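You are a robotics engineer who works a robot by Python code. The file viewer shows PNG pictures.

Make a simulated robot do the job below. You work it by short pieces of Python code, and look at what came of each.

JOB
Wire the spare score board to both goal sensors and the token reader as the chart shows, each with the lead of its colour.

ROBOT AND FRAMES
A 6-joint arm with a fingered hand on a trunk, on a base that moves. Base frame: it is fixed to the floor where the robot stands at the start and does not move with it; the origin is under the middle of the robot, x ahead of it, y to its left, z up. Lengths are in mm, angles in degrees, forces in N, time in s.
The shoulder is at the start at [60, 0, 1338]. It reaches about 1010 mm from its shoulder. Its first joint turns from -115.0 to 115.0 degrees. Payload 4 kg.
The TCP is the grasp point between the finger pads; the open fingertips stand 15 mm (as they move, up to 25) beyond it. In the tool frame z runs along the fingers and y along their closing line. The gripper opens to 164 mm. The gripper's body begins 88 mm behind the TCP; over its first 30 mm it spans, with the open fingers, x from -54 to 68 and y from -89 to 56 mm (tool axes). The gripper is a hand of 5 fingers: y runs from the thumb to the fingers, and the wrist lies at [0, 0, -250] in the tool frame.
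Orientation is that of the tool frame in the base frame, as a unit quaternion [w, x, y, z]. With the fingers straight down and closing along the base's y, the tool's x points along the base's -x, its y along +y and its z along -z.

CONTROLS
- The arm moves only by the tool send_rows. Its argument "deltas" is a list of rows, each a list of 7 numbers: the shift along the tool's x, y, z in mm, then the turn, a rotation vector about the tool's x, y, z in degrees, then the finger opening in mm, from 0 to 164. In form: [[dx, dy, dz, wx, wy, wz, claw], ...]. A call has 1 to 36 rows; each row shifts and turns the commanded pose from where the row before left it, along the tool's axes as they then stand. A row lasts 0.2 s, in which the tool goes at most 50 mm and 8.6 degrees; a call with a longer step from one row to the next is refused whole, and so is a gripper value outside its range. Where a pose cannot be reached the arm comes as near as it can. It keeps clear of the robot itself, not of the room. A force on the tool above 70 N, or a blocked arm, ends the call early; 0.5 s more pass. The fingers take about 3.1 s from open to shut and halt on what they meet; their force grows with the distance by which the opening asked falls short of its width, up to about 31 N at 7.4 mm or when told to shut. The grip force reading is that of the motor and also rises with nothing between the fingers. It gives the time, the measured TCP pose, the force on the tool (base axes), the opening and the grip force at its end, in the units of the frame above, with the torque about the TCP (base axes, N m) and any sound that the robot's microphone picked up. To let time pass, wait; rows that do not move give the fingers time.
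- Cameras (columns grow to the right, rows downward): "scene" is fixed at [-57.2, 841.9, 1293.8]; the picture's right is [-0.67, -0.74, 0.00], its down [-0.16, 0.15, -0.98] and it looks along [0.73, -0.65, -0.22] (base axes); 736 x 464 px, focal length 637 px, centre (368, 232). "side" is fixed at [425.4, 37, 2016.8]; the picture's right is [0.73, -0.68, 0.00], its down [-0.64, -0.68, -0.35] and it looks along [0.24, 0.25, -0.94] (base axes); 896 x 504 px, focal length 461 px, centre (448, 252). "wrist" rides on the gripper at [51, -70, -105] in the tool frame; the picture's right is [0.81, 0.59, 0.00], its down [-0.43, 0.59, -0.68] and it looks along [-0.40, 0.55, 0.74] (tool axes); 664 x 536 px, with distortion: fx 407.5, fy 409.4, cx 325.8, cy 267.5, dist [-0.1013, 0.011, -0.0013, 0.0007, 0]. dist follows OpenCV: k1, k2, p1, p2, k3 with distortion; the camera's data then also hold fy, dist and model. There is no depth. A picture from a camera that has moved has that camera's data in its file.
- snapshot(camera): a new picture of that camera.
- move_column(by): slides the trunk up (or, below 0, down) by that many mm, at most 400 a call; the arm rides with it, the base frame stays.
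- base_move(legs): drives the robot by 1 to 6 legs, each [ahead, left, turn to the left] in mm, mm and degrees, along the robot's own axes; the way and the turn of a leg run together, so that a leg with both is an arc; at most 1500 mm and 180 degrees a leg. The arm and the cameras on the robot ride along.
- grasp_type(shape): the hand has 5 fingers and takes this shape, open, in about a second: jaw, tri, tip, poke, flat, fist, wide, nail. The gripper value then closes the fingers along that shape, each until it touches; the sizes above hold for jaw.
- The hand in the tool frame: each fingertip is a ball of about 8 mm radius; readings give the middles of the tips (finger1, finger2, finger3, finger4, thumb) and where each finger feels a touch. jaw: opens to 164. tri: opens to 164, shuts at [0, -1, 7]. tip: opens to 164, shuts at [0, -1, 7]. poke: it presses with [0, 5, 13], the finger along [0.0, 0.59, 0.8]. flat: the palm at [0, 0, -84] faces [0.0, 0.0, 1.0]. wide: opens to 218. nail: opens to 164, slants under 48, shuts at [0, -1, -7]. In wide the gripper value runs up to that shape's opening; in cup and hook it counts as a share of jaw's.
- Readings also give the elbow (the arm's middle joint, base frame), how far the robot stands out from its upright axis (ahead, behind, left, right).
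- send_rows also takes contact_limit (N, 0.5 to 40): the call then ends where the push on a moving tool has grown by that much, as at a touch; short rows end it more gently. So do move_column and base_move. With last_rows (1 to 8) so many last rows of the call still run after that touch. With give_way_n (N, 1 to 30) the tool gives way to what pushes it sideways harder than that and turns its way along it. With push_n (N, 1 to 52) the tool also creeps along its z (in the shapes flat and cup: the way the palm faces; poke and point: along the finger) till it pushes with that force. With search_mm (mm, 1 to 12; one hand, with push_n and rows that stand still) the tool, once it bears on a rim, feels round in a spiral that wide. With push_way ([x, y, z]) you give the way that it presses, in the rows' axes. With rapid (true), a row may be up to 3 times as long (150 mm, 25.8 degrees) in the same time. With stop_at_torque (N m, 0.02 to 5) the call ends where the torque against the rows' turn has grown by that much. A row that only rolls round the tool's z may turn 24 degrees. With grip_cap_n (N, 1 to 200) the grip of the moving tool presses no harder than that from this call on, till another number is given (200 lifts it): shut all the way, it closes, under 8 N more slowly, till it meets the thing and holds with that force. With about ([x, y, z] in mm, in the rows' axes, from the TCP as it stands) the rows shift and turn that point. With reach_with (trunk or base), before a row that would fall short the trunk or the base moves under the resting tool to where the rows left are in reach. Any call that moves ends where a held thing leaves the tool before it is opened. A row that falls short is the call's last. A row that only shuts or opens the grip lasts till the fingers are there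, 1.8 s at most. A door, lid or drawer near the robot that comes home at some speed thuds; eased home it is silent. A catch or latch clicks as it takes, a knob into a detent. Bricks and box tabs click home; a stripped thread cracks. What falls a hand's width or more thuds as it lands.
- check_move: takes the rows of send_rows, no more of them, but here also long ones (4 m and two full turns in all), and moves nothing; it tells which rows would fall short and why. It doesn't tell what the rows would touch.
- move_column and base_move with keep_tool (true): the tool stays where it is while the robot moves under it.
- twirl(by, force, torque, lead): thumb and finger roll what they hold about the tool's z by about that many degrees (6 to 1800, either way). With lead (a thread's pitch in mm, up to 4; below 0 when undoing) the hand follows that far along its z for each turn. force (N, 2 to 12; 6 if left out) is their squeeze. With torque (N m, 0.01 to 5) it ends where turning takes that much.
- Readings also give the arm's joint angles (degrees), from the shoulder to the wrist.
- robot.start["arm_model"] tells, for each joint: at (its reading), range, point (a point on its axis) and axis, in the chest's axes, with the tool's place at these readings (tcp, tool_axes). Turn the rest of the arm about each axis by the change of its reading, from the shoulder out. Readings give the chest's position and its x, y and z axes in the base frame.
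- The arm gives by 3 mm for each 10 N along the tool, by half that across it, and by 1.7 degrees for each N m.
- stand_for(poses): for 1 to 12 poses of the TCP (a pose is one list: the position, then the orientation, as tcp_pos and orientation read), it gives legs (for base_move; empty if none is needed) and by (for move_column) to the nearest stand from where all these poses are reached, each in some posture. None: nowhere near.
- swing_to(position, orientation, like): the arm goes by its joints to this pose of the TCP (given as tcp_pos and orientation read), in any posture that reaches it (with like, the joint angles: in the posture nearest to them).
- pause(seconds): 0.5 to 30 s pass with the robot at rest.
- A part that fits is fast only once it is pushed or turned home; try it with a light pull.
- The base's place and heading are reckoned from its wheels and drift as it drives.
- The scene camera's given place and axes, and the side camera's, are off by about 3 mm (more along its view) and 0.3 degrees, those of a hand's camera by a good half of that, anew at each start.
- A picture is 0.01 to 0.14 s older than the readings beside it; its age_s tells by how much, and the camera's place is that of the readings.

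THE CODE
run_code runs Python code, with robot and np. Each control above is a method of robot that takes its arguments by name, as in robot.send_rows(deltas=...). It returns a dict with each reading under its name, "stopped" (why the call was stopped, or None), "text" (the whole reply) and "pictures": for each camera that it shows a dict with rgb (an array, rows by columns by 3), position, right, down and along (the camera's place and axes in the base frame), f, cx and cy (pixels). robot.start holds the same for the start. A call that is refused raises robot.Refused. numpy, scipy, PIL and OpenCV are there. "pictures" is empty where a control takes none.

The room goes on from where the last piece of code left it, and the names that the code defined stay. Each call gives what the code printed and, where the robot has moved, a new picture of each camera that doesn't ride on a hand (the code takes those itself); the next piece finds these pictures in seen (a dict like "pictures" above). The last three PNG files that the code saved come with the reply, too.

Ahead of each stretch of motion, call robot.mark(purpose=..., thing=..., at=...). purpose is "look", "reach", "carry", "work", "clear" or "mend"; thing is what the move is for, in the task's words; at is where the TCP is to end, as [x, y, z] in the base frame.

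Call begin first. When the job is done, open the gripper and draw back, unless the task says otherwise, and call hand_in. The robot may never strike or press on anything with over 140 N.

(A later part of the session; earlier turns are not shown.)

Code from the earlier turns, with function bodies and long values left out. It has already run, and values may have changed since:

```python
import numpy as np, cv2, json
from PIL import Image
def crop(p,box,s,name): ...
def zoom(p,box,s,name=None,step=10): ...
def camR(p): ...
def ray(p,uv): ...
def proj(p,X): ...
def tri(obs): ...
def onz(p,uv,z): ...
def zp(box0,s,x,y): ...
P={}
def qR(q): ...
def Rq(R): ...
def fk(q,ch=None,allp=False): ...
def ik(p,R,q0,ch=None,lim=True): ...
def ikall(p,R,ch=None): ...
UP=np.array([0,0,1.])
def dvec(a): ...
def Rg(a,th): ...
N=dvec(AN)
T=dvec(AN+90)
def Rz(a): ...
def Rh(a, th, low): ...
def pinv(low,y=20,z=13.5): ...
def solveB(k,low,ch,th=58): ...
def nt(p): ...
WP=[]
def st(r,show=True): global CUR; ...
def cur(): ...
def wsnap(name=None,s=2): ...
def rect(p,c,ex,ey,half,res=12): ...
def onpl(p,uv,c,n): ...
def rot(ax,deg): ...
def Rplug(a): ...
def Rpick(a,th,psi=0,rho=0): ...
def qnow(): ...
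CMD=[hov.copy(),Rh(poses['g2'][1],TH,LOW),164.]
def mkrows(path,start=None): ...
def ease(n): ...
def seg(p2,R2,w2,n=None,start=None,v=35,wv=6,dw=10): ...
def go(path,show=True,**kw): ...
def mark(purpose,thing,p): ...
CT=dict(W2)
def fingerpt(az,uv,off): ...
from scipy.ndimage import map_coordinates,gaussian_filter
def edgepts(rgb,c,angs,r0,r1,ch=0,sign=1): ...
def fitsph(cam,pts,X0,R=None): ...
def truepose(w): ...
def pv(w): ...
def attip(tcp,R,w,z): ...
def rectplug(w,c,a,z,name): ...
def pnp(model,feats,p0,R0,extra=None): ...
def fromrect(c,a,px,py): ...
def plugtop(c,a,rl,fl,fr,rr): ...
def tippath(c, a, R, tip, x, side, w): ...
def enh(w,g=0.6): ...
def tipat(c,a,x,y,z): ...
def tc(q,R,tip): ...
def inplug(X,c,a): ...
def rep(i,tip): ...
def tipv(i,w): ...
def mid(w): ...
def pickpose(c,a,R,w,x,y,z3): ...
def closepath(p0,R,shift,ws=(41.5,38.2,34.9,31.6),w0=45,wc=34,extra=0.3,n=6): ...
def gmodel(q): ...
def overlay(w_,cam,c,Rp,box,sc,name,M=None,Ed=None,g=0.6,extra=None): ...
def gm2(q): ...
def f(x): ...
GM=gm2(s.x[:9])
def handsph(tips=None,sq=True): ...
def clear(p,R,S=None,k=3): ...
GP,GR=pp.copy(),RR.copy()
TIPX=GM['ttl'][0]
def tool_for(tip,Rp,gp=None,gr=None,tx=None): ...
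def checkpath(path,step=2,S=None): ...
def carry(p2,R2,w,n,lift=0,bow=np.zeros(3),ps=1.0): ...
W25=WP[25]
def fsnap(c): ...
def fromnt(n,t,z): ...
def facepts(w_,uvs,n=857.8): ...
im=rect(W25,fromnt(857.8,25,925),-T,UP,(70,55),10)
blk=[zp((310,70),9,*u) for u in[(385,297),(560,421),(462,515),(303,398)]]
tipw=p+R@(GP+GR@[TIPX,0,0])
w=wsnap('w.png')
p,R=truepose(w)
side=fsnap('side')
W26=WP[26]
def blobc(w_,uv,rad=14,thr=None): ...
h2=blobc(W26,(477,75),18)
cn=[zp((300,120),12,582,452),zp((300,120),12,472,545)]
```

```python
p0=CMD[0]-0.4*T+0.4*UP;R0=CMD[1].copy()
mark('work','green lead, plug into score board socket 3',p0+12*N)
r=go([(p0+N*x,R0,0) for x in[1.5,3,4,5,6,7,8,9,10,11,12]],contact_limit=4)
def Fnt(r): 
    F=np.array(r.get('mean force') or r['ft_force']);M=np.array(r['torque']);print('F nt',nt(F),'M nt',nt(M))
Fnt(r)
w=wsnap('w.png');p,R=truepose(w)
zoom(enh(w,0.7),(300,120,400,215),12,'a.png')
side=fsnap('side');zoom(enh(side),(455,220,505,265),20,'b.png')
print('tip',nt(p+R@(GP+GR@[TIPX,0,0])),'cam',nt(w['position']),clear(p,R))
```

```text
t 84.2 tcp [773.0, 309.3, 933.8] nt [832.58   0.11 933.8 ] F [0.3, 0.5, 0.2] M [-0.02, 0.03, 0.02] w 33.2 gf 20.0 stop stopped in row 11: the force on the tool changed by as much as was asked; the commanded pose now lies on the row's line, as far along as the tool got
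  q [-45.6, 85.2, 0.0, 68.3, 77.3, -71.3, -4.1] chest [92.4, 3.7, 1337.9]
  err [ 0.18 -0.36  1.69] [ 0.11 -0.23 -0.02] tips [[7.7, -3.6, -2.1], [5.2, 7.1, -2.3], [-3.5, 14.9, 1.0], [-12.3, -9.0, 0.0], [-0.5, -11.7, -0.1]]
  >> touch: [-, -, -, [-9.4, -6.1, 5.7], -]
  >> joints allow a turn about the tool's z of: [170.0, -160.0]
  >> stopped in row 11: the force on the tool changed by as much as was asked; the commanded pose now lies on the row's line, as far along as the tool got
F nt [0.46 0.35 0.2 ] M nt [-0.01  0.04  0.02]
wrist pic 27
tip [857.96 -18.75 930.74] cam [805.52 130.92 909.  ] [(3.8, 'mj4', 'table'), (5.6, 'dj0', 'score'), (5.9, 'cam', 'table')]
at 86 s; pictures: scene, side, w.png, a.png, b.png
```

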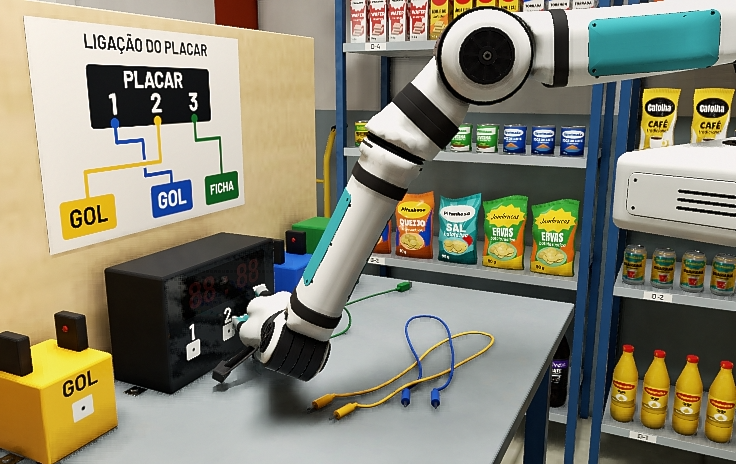

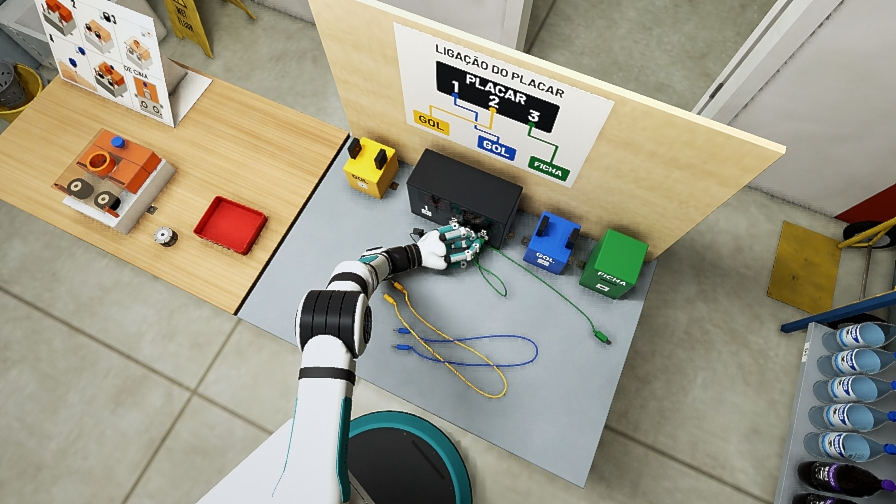

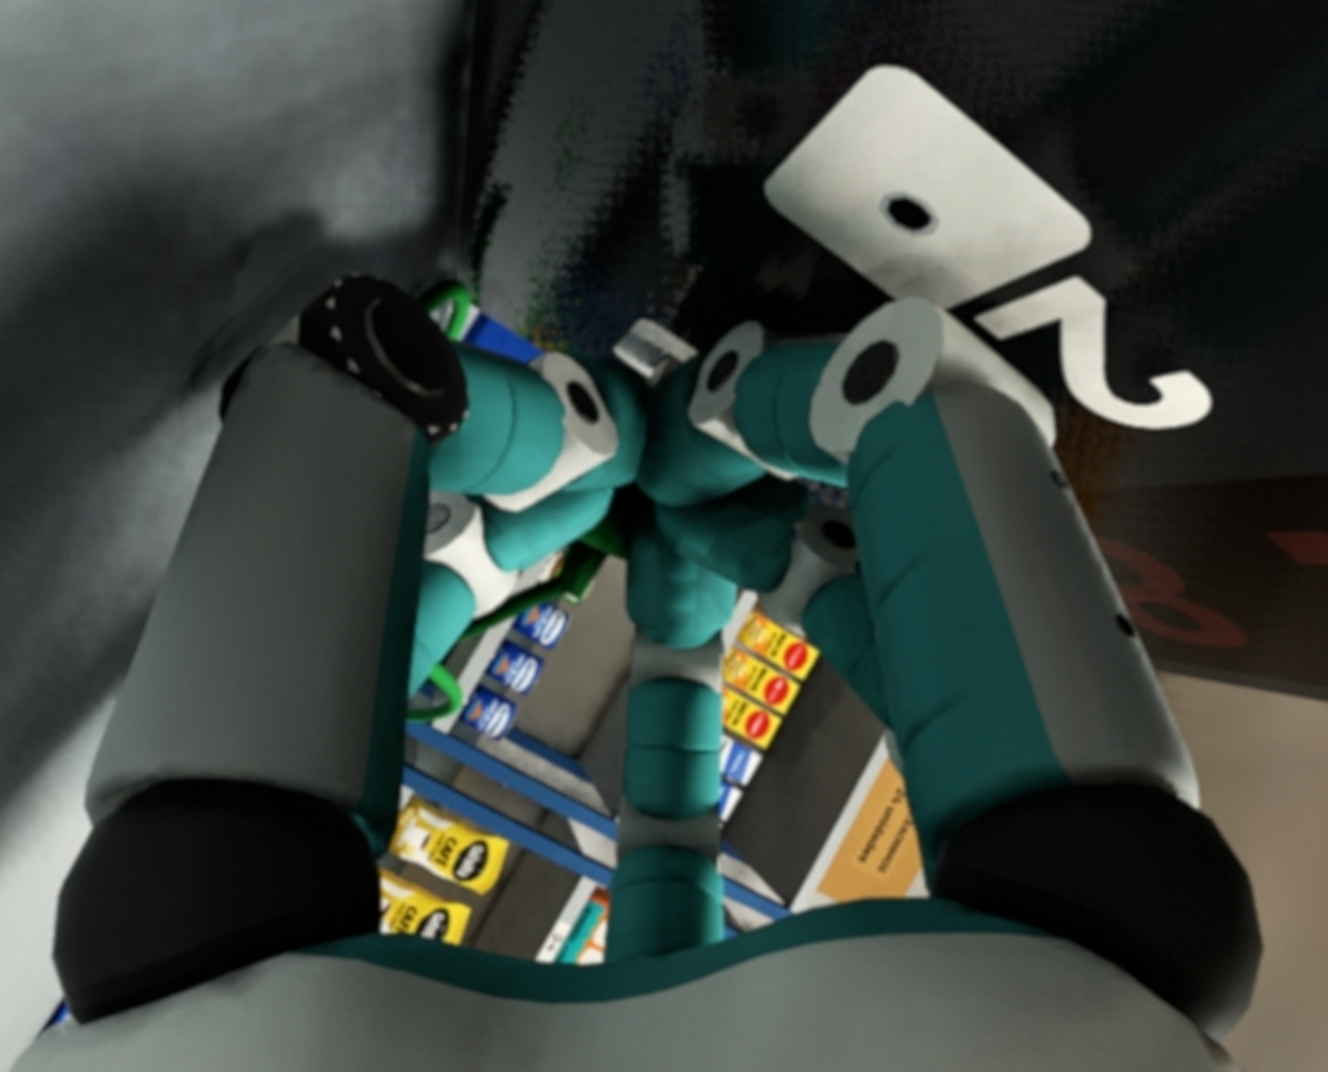

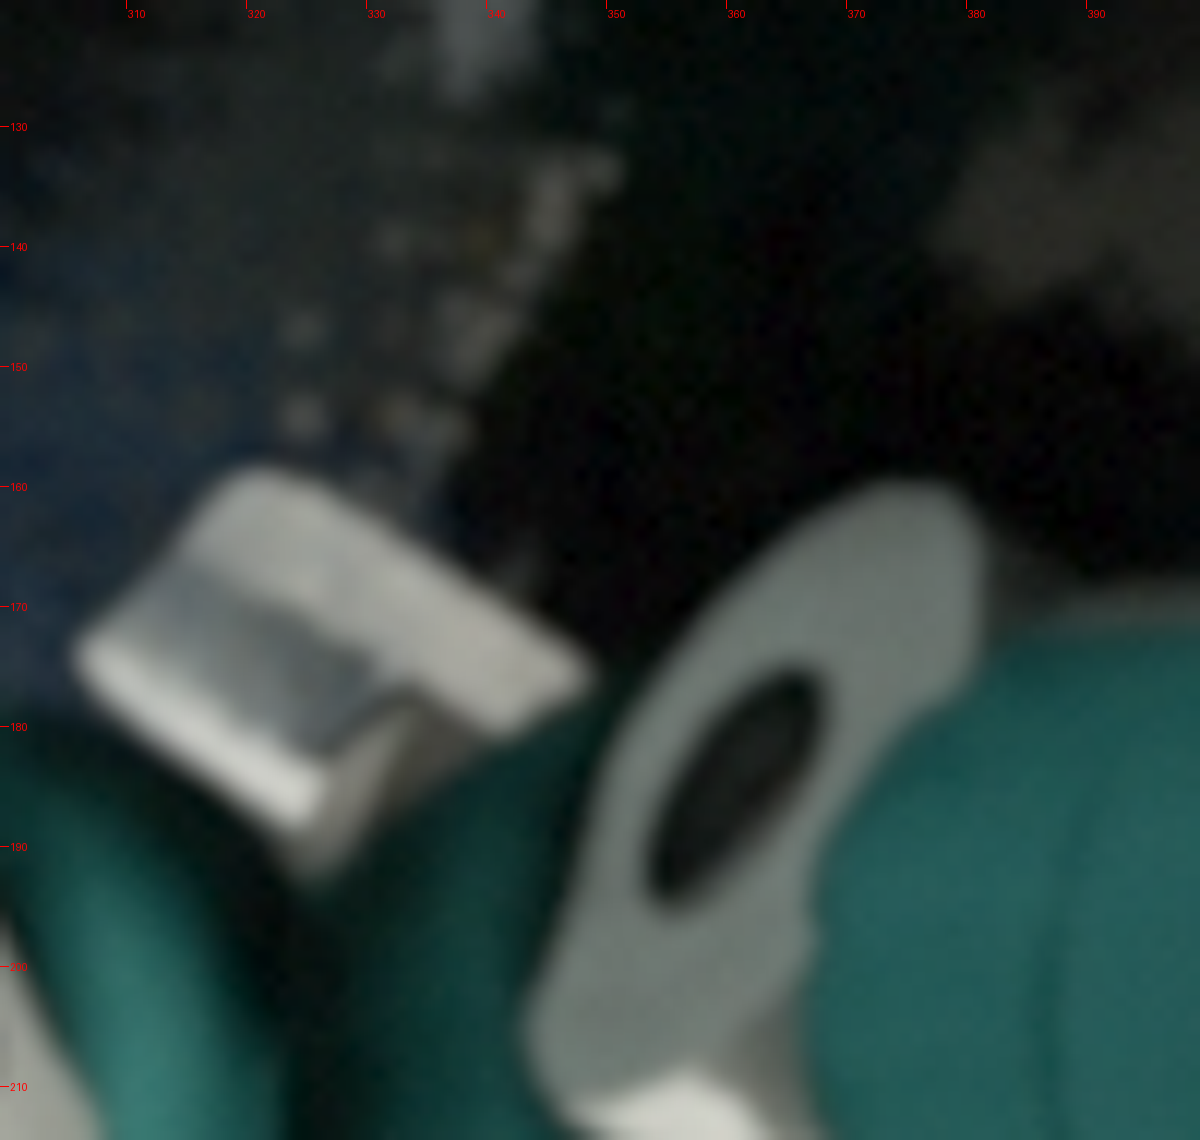

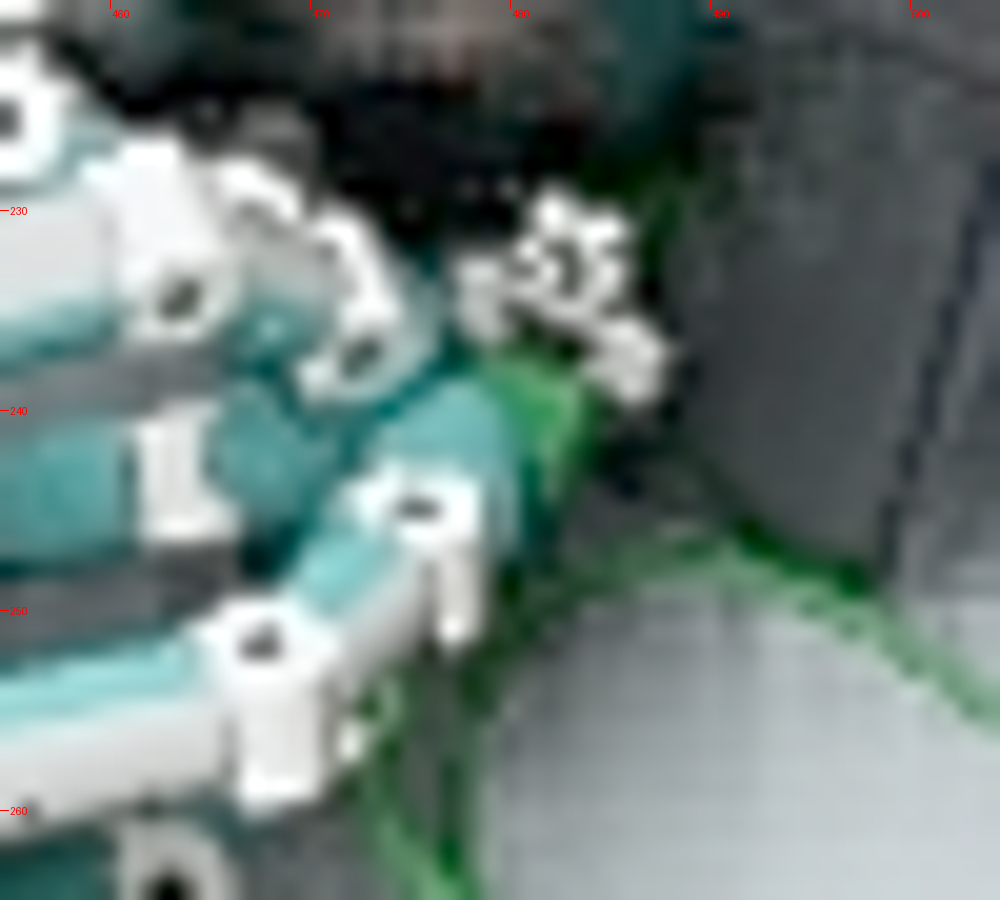

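```python
W27=WP[27]
def plate_edges(w_,c,n_=856,res=10,half=(22,18)):
    # edges of a white plate near c on the face plane (t left, t right, z top, z bottom)
    hx,hy=half;xs=np.arange(-hx,hx,1/res);ys=np.arange(-hy,hy,1/res);X,Y=np.meshgrid(xs,ys)
    pts=np.asarray(c)+X[...,None]*(-T)-Y[...,None]*UP
    uv=proj(w_,pts.reshape(-1,3)).reshape(*X.shape,2).astype(np.float32)
    g=cv2.remap(w_['rgb'],uv[...,0],uv[...,1],cv2.INTER_CUBIC).astype(float).min(2)
    px=g[(np.abs(ys)<8)&(np.abs(ys)>4)].mean(0);py=g[:,(np.abs(xs)<10)&(np.abs(xs)>7.5)].mean(1)
    gx=np.gradient(gaussian_filter(px,2));gy=np.gradient(gaussian_filter(py,2))
    L_=xs[np.argmax(gx*(xs<-9))];R_=xs[np.argmin(gx*(xs>9))];T_=ys[np.argmax(gy*(ys<-7))];B_=ys[np.argmin(gy*(ys>7))]
    return L_,R_,T_,B_
for w_,uv in((W26,(477,75)),(W27,(454,107))):
    h=blobc(w_,uv,18);c=onpl(w_,h,856*N,N);e=plate_edges(w_,c);print(nt(c),e,e[1]-e[0],e[3]-e[2],'cam',nt(w_['position']))
Image.fromarray(rect(W27,fromnt(856,25,925),-T,UP,(70,55),10)).save('a.png')
zoom(enh(W27,0.5),(260,160,370,315),7,'c.png')
```

```text
[856.    62.36 929.67] (np.float64(-14.599999999999895), np.float64(14.100000000000513), np.float64(-12.099999999999916), np.float64(12.500000000000433)) 28.700000000000408 24.60000000000035 cam [797.39 132.12 907.5 ]
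[856.    60.02 930.53] (np.float64(-14.9999999999999), np.float64(14.300000000000516), np.float64(-12.39999999999992), np.float64(12.800000000000438)) 29.300000000000416 25.200000000000358 cam [805.52 130.92 909.  ]
at 86 s; pictures: a.png, c.png
```

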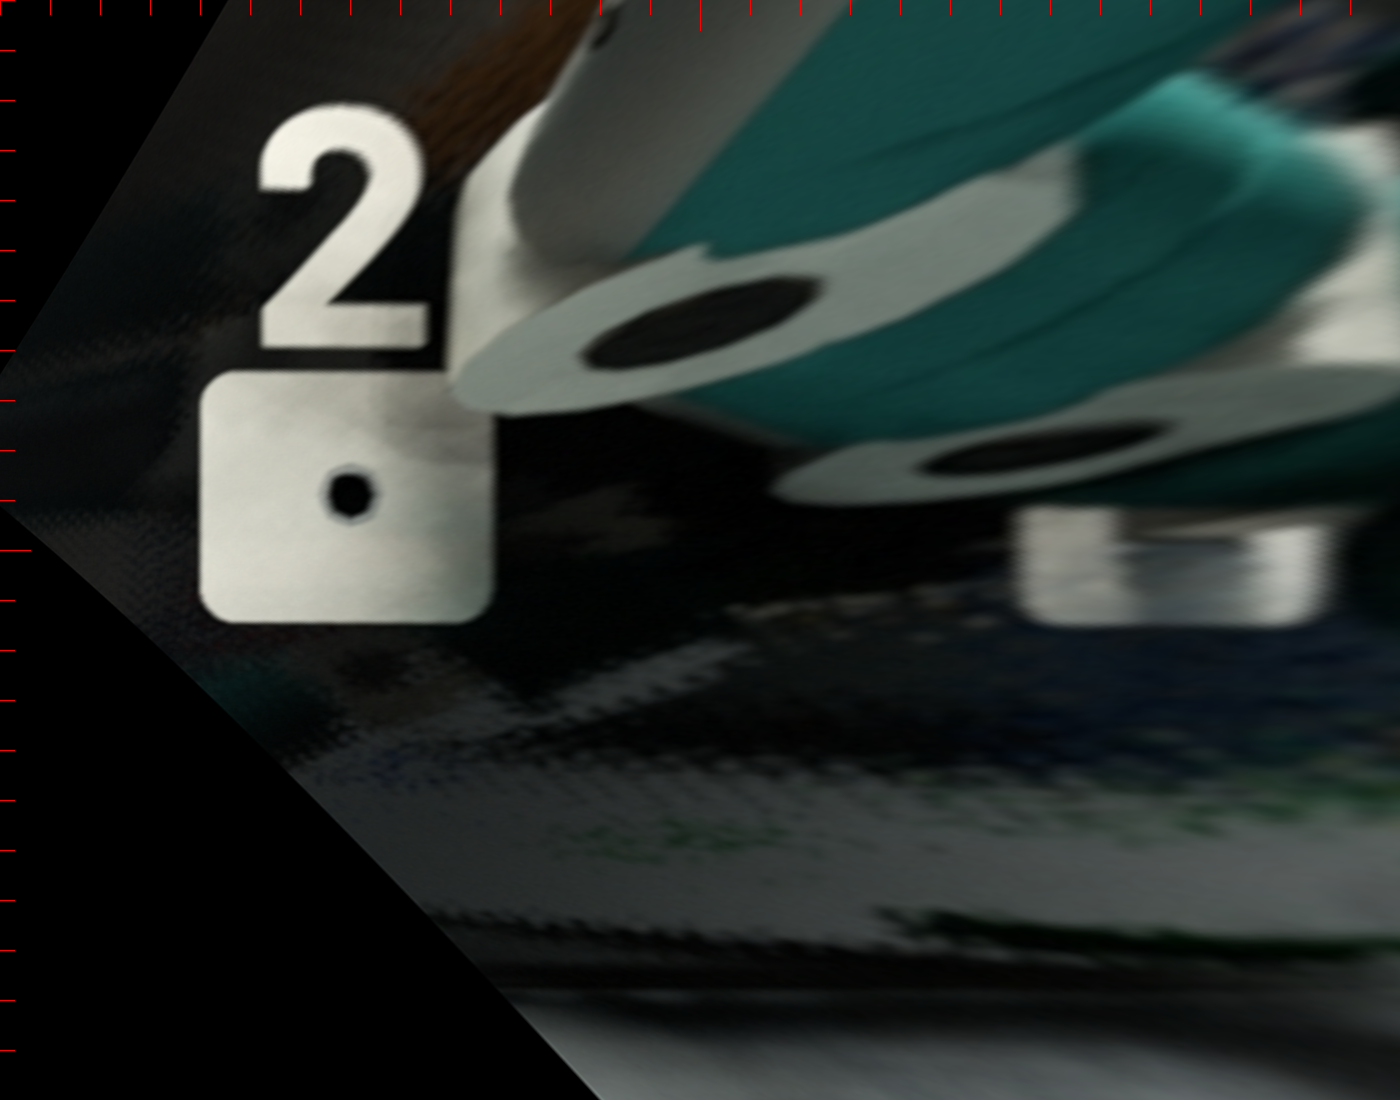

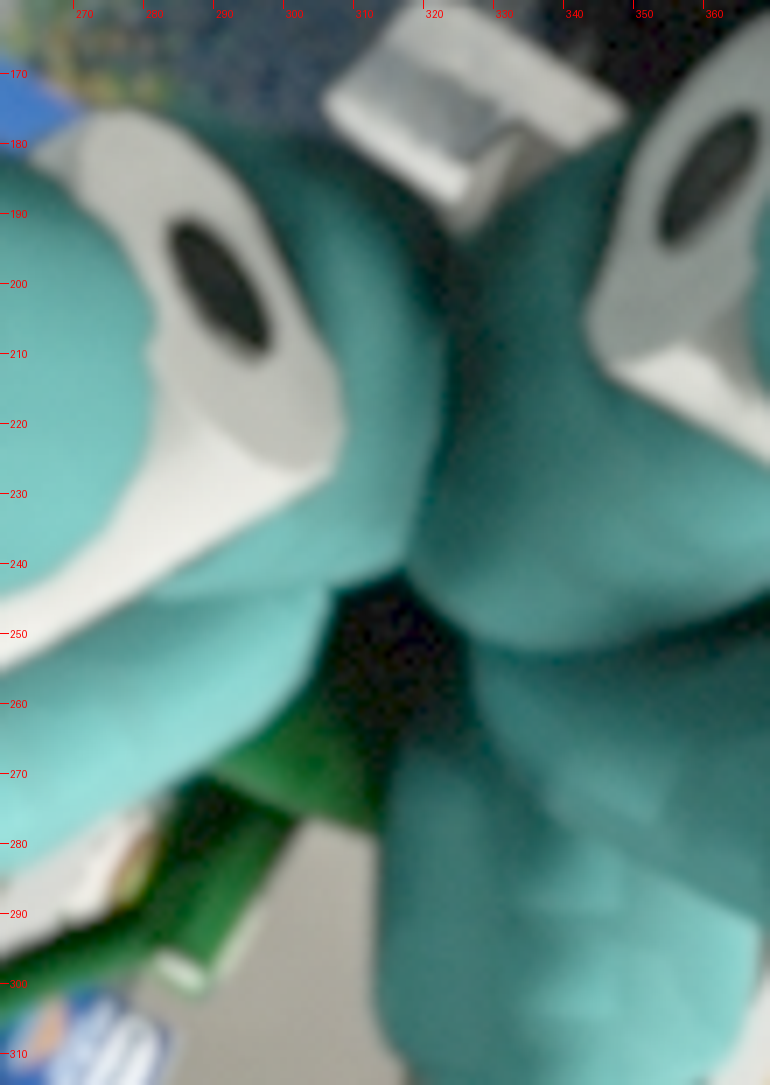

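```python
def swivel(axis,deg,shift,n,piv,sh_ease=1.0):
    p0,R0=CMD[0].copy(),CMD[1].copy();c=p0+R0@piv;out=[]
    for i in range(1,n+1):
        s=i/n;Ri=rot(axis,deg*s)@R0;out.append((c+shift(s)-Ri@piv,Ri,CMD[2]))
    return out
CMD[1]=R0.copy()
piv=GP+GR@np.array([-7.5,0,8.])
path=swivel(UP,16,lambda s:N*(1+5*s)+T*1.2*min(1,3*s)-UP*1.2*min(1,3*s),9,piv)
mark('work','green lead, plug into score board socket 3',path[-1][0])
r=go(path+[path[-1]]*2,contact_limit=14);Fnt(r)
w=wsnap('w.png');p,R=truepose(w)
side=fsnap('side');zoom(enh(side),(455,220,505,265),20,'b.png')
zoom(enh(w,0.5),(260,140,390,315),7,'c.png')
print(clear(p,R))
```

```text
t 88.6 tcp [770.8, 309.6, 932.1] nt [830.65   1.21 932.1 ] F [-5.1, -1.6, 1.1] M [-0.04, -0.01, -0.07] w 26.5 gf 20.5 stop None
  q [-42.3, 80.9, 0.0, 81.8, 55.3, -68.6, 7.7] chest [90.3, 3.8, 1336.5]
  err [-4.23 -2.96 -0.5 ] [-0.08 -0.3  -0.19] tips [[7.0, -3.3, -0.6], [4.6, 6.8, -0.8], [-3.4, 14.6, 2.4], [-11.2, -8.8, 1.2], [-0.2, -10.9, 1.2]]
  >> mean force: [-5.36, -1.75, 1.17]
  >> touch: [-, -, [-3.2, 9.8, 5.6], [-9.3, -6.1, 5.8], -]
  >> joints allow a turn about the tool's z of: [160.0, -180.0]
F nt [-5.63  0.37  1.17] M nt [-0.04  0.01 -0.07]
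wrist pic 28
[(2.7, 'mj4', 'table'), (4.2, 'cam', 'table'), (11.1, 'dj0', 'score')]
at 90 s; pictures: scene, side, w.png, b.png, c.png
```

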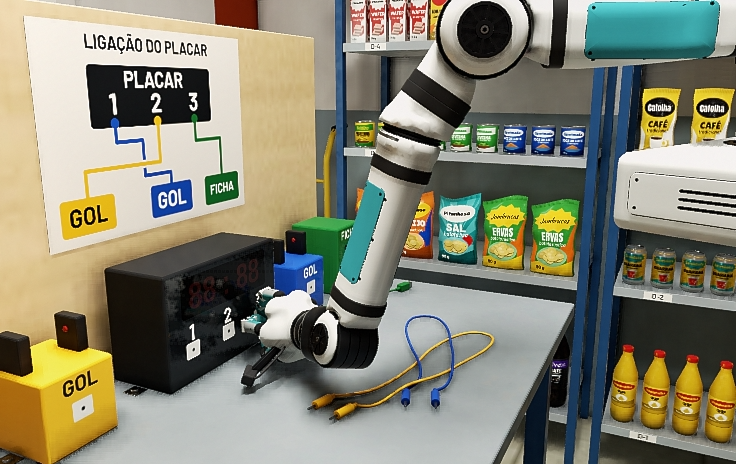

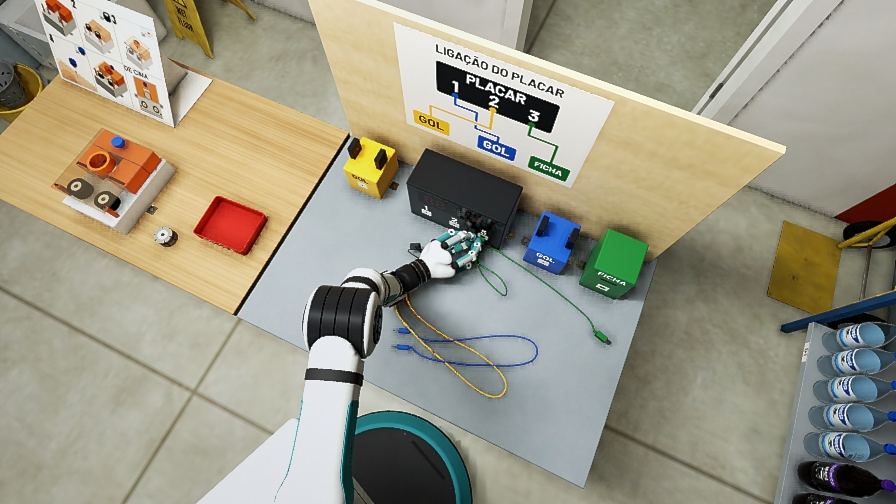

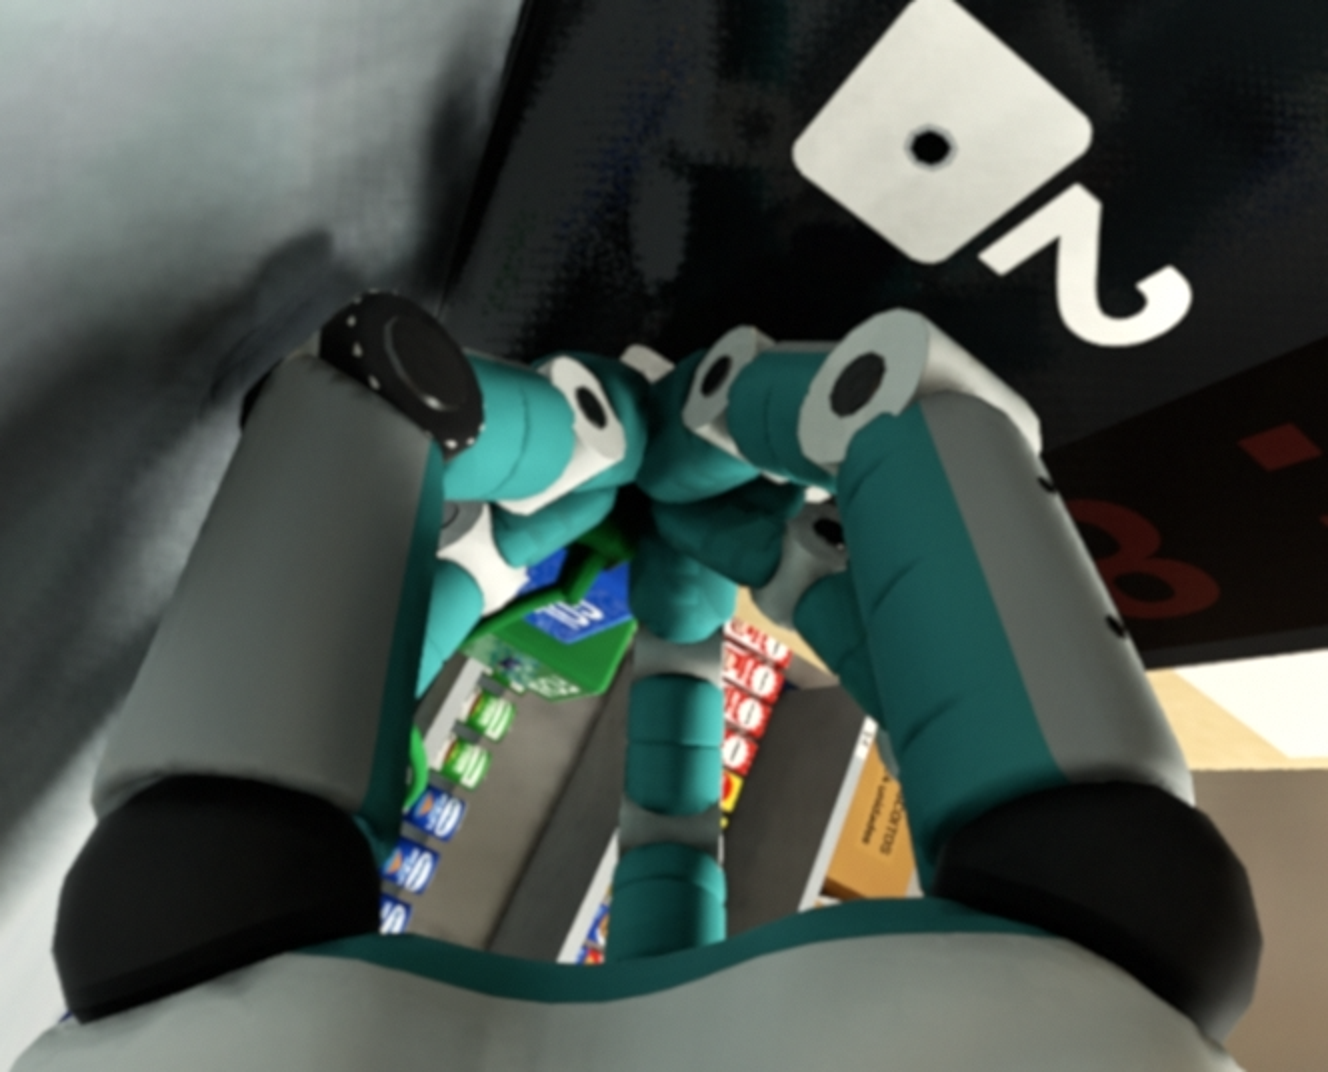

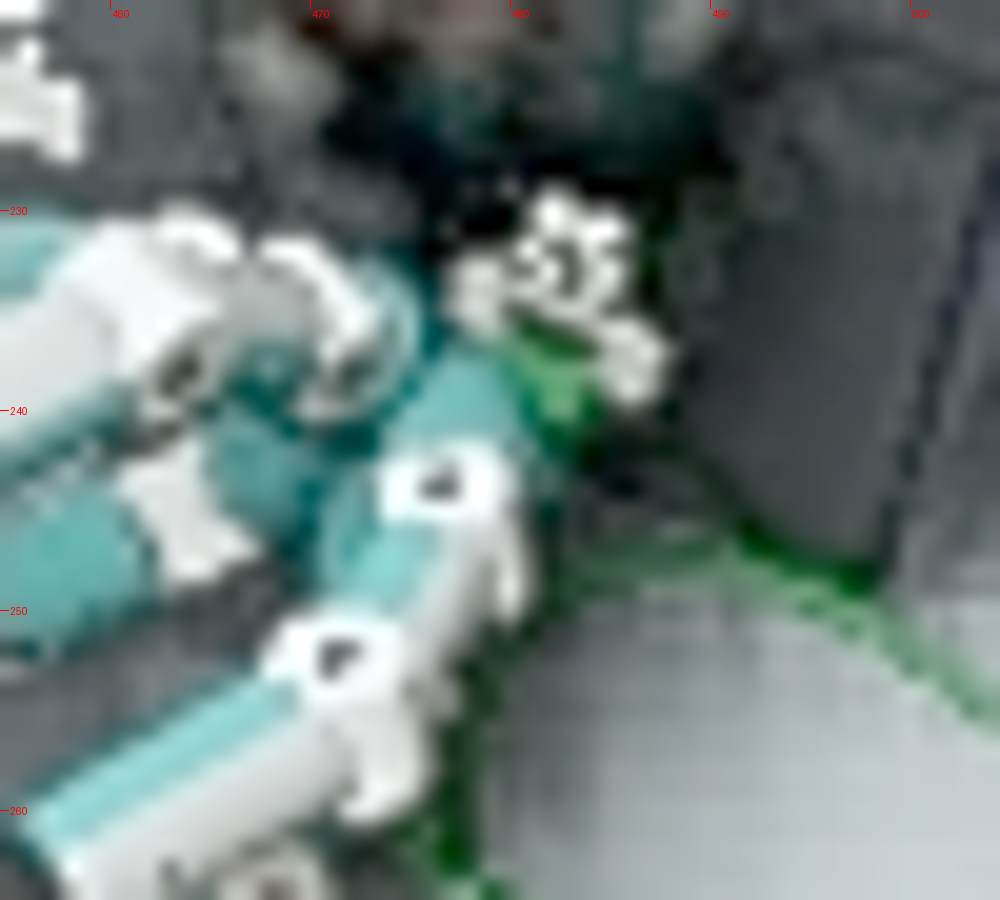

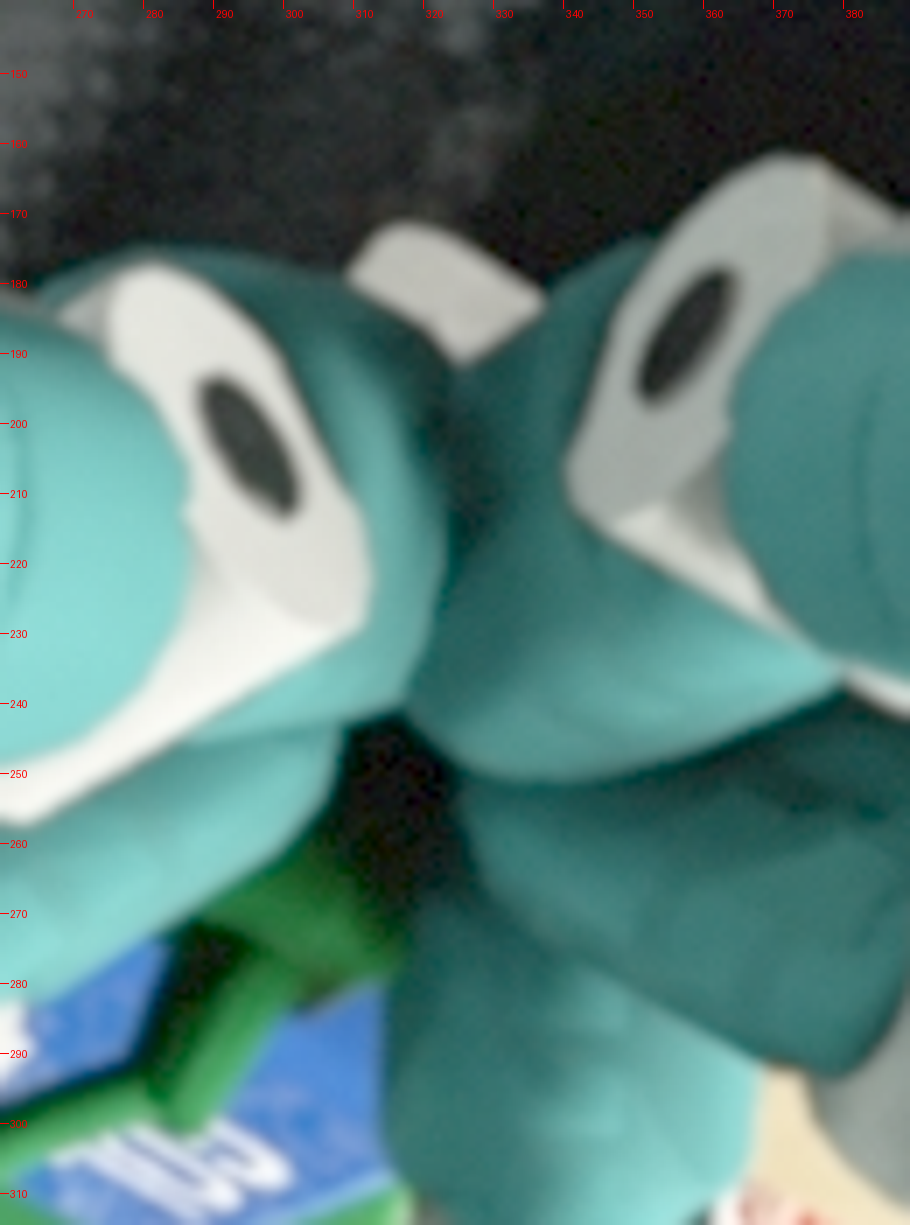

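```python
import inspect
w=wsnap('w.png',2)
sd=fsnap('side');sc=fsnap('scene')
u=proj(sd,P['s3']);print(u)
b=(int(u[0])-70,int(u[1])-50,int(u[0])+50,int(u[1])+60)
zoom(sd,b,9,'sd.png')
u=proj(sc,P['s3']);print(u)
b=(int(u[0])-90,int(u[1])-60,int(u[0])+70,int(u[1])+60)
zoom(sc,b,7,'sc.png')
print(CUR['text'])
print(nt(CMD[0]),CMD[2])
p,R=cur();print(np.array([nt(R[:,i]) for i in range(3)]))
```

```text
wrist pic 29
[482.05 232.69]
[260.9  315.34]
clock: 88.6
tcp_pos: [770.8, 309.6, 932.1]
orientation: [0.396, 0.671, 0.381, 0.499]
ft_force: [-5.1, -1.6, 1.1]
mean force: [-5.36, -1.75, 1.17]
torque: [-0.04, -0.01, -0.07]
width: 26.5
finger_force: 20.5
shape: jaw
fingertips: [[7.0, -3.3, -0.6], [4.6, 6.8, -0.8], [-3.4, 14.6, 2.4], [-11.2, -8.8, 1.2], [-0.2, -10.9, 1.2]]
touch: [-, -, [-3.2, 9.8, 5.6], [-9.3, -6.1, 5.8], -]
joint angles: [-42.3, 80.9, 0.0, 81.8, 55.3, -68.6, 7.7]
elbow: [412.4, 236.6, 1354.8]
joints allow a turn about the tool's z of: [160.0, -180.0]
trunk travel left (down, up): [-866.0, 124.0]
robot x, y, heading: [90.3, 4.5, -0.0]
stands out: [697.0, 318.0, 429.0, 308.0]
chest position: [90.3, 3.8, 1336.5]
chest axes: [[1.0, 0.0018, -0.0009], [-0.0018, 1.0, -0.0023], [0.0009, 0.0023, 1.0]]
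[835.68   2.39 932.6 ] 0
[[ 0.53  0.76  0.37]
 [-0.04 -0.41  0.91]
 [ 0.84 -0.5  -0.19]]
at 93 s; pictures: w.png, sd.png, sc.png
```

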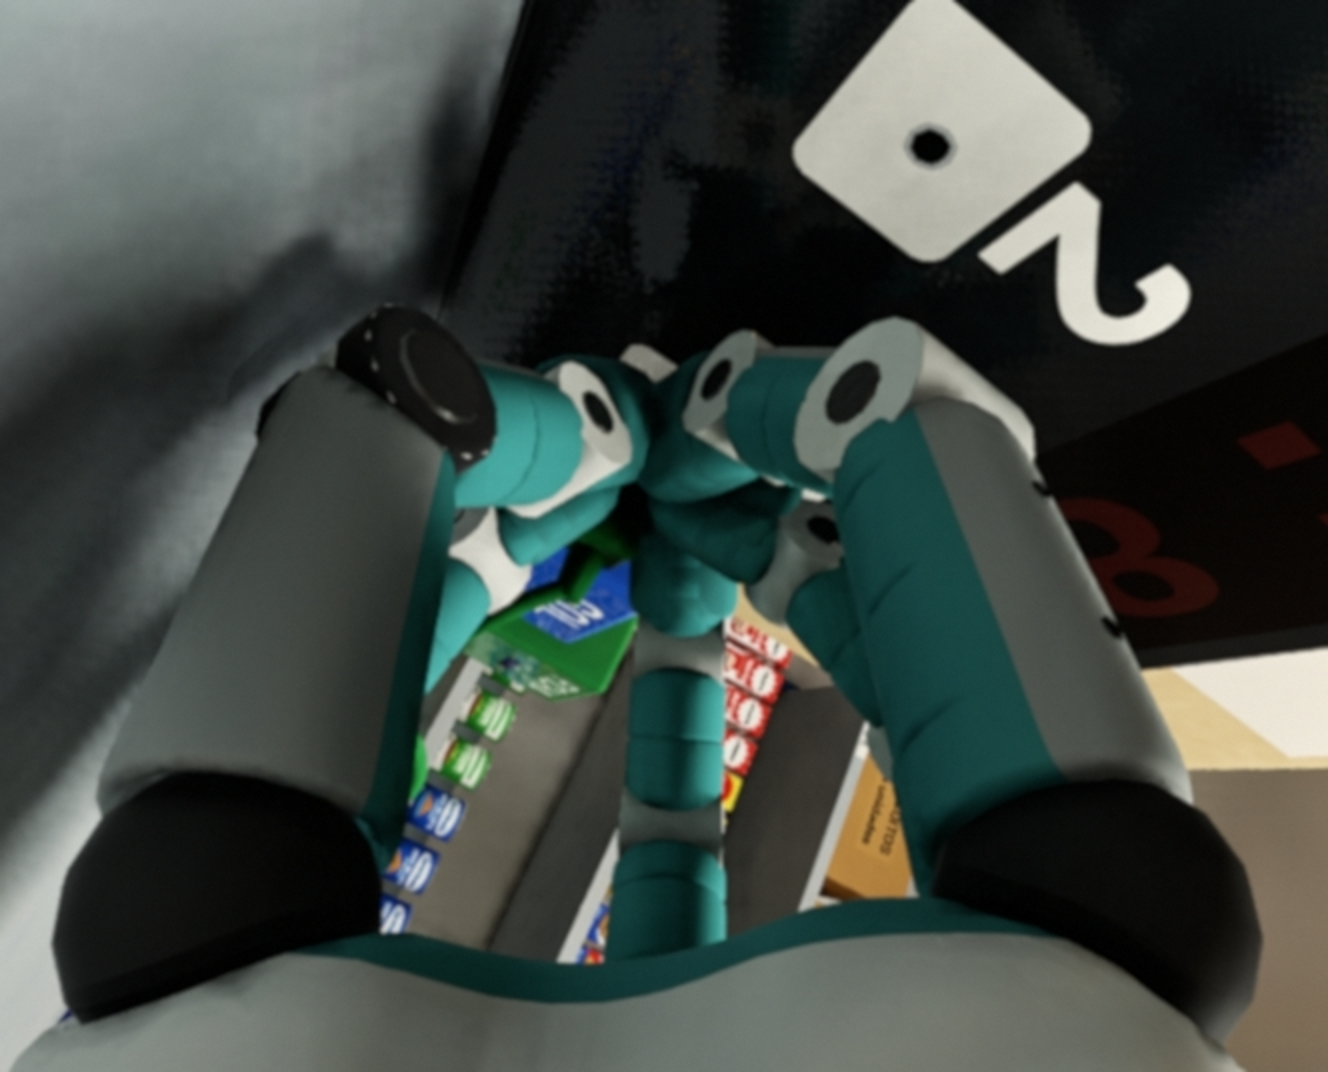

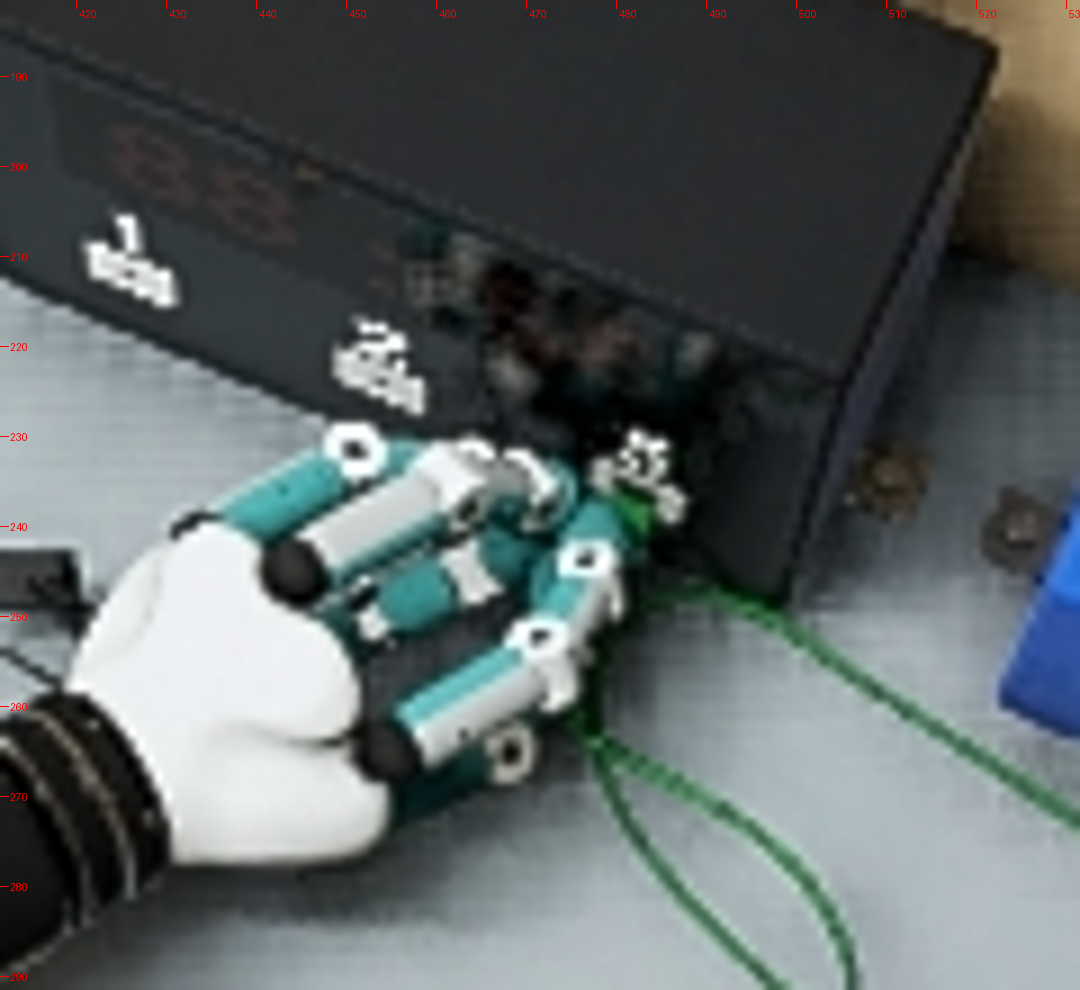

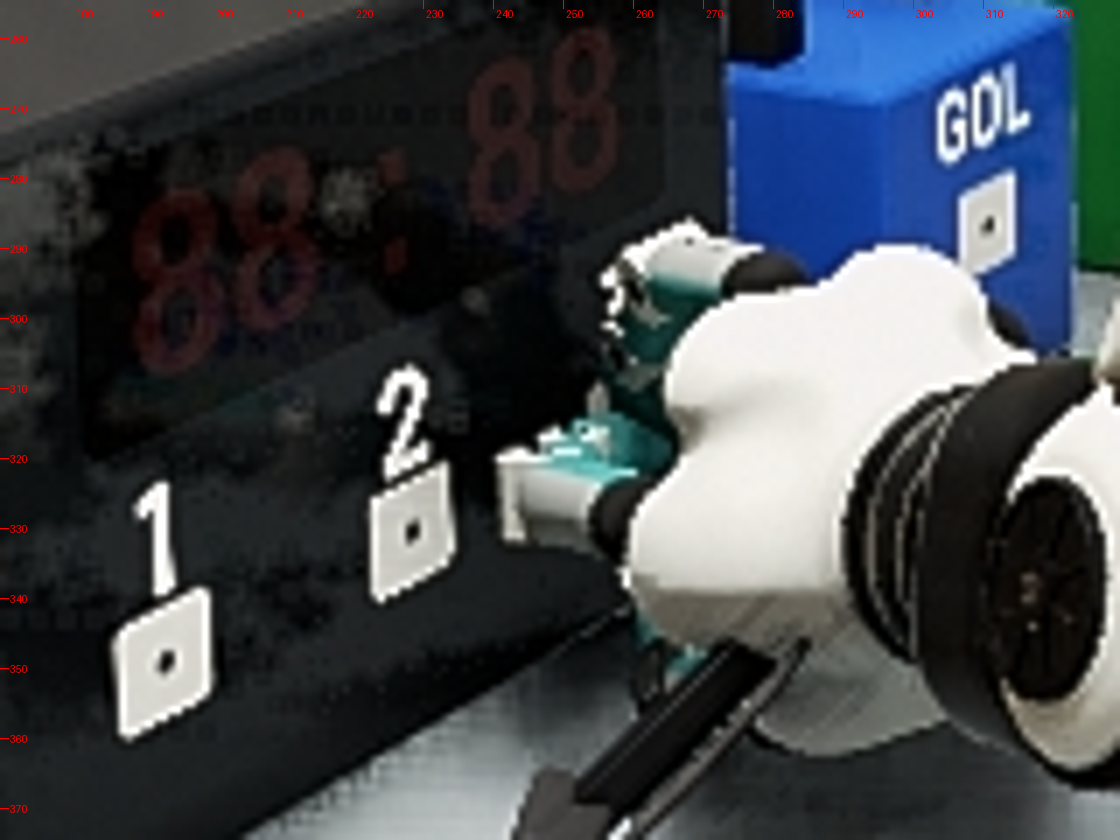

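```python
p0,R0=CMD[0].copy(),CMD[1].copy()
mark('work','green lead plug into score board socket 3',cur()[0]+6*N)
r=go([(p0+N*1.0*i,R0,0) for i in range(1,9)],contact_limit=11)
Fnt(r);print(r['touch'])
w=wsnap('w.png',2)
sd=fsnap('side')
u=proj(sd,P['s3']);b=(int(u[0])-40,int(u[1])-30,int(u[0])+30,int(u[1])+40)
zoom(sd,b,14,'sd.png')
```

```text
t 94.8 tcp [774.2, 312.2, 933.3] nt [834.77   2.36 933.3 ] F [-10.8, -0.7, 0.6] M [0.0, -0.04, -0.14] w 21.6 gf 19.8 stop None
  q [-42.2, 81.2, 0.0, 80.6, 55.5, -68.0, 6.8] chest [89.8, 3.7, 1338.0]
  err [-8.26 -3.33  0.7 ] [-0.04 -0.18 -0.18] tips [[7.4, -2.8, -0.6], [3.7, 5.8, -0.6], [-2.9, 15.2, 3.1], [-11.0, -7.2, 2.0], [0.5, -9.6, 2.7]]
  >> touch: [-, -, -, [-9.0, -4.6, 7.0], -]
  >> joints allow a turn about the tool's z of: [160.0, -170.0]
F nt [-10.29   3.36   0.6 ] M nt [-0.01 -0.04 -0.14]
[None, None, None, [-9.0, -4.6, 7.0], None]
wrist pic 30
at 96 s; pictures: scene, side, w.png, sd.png
```

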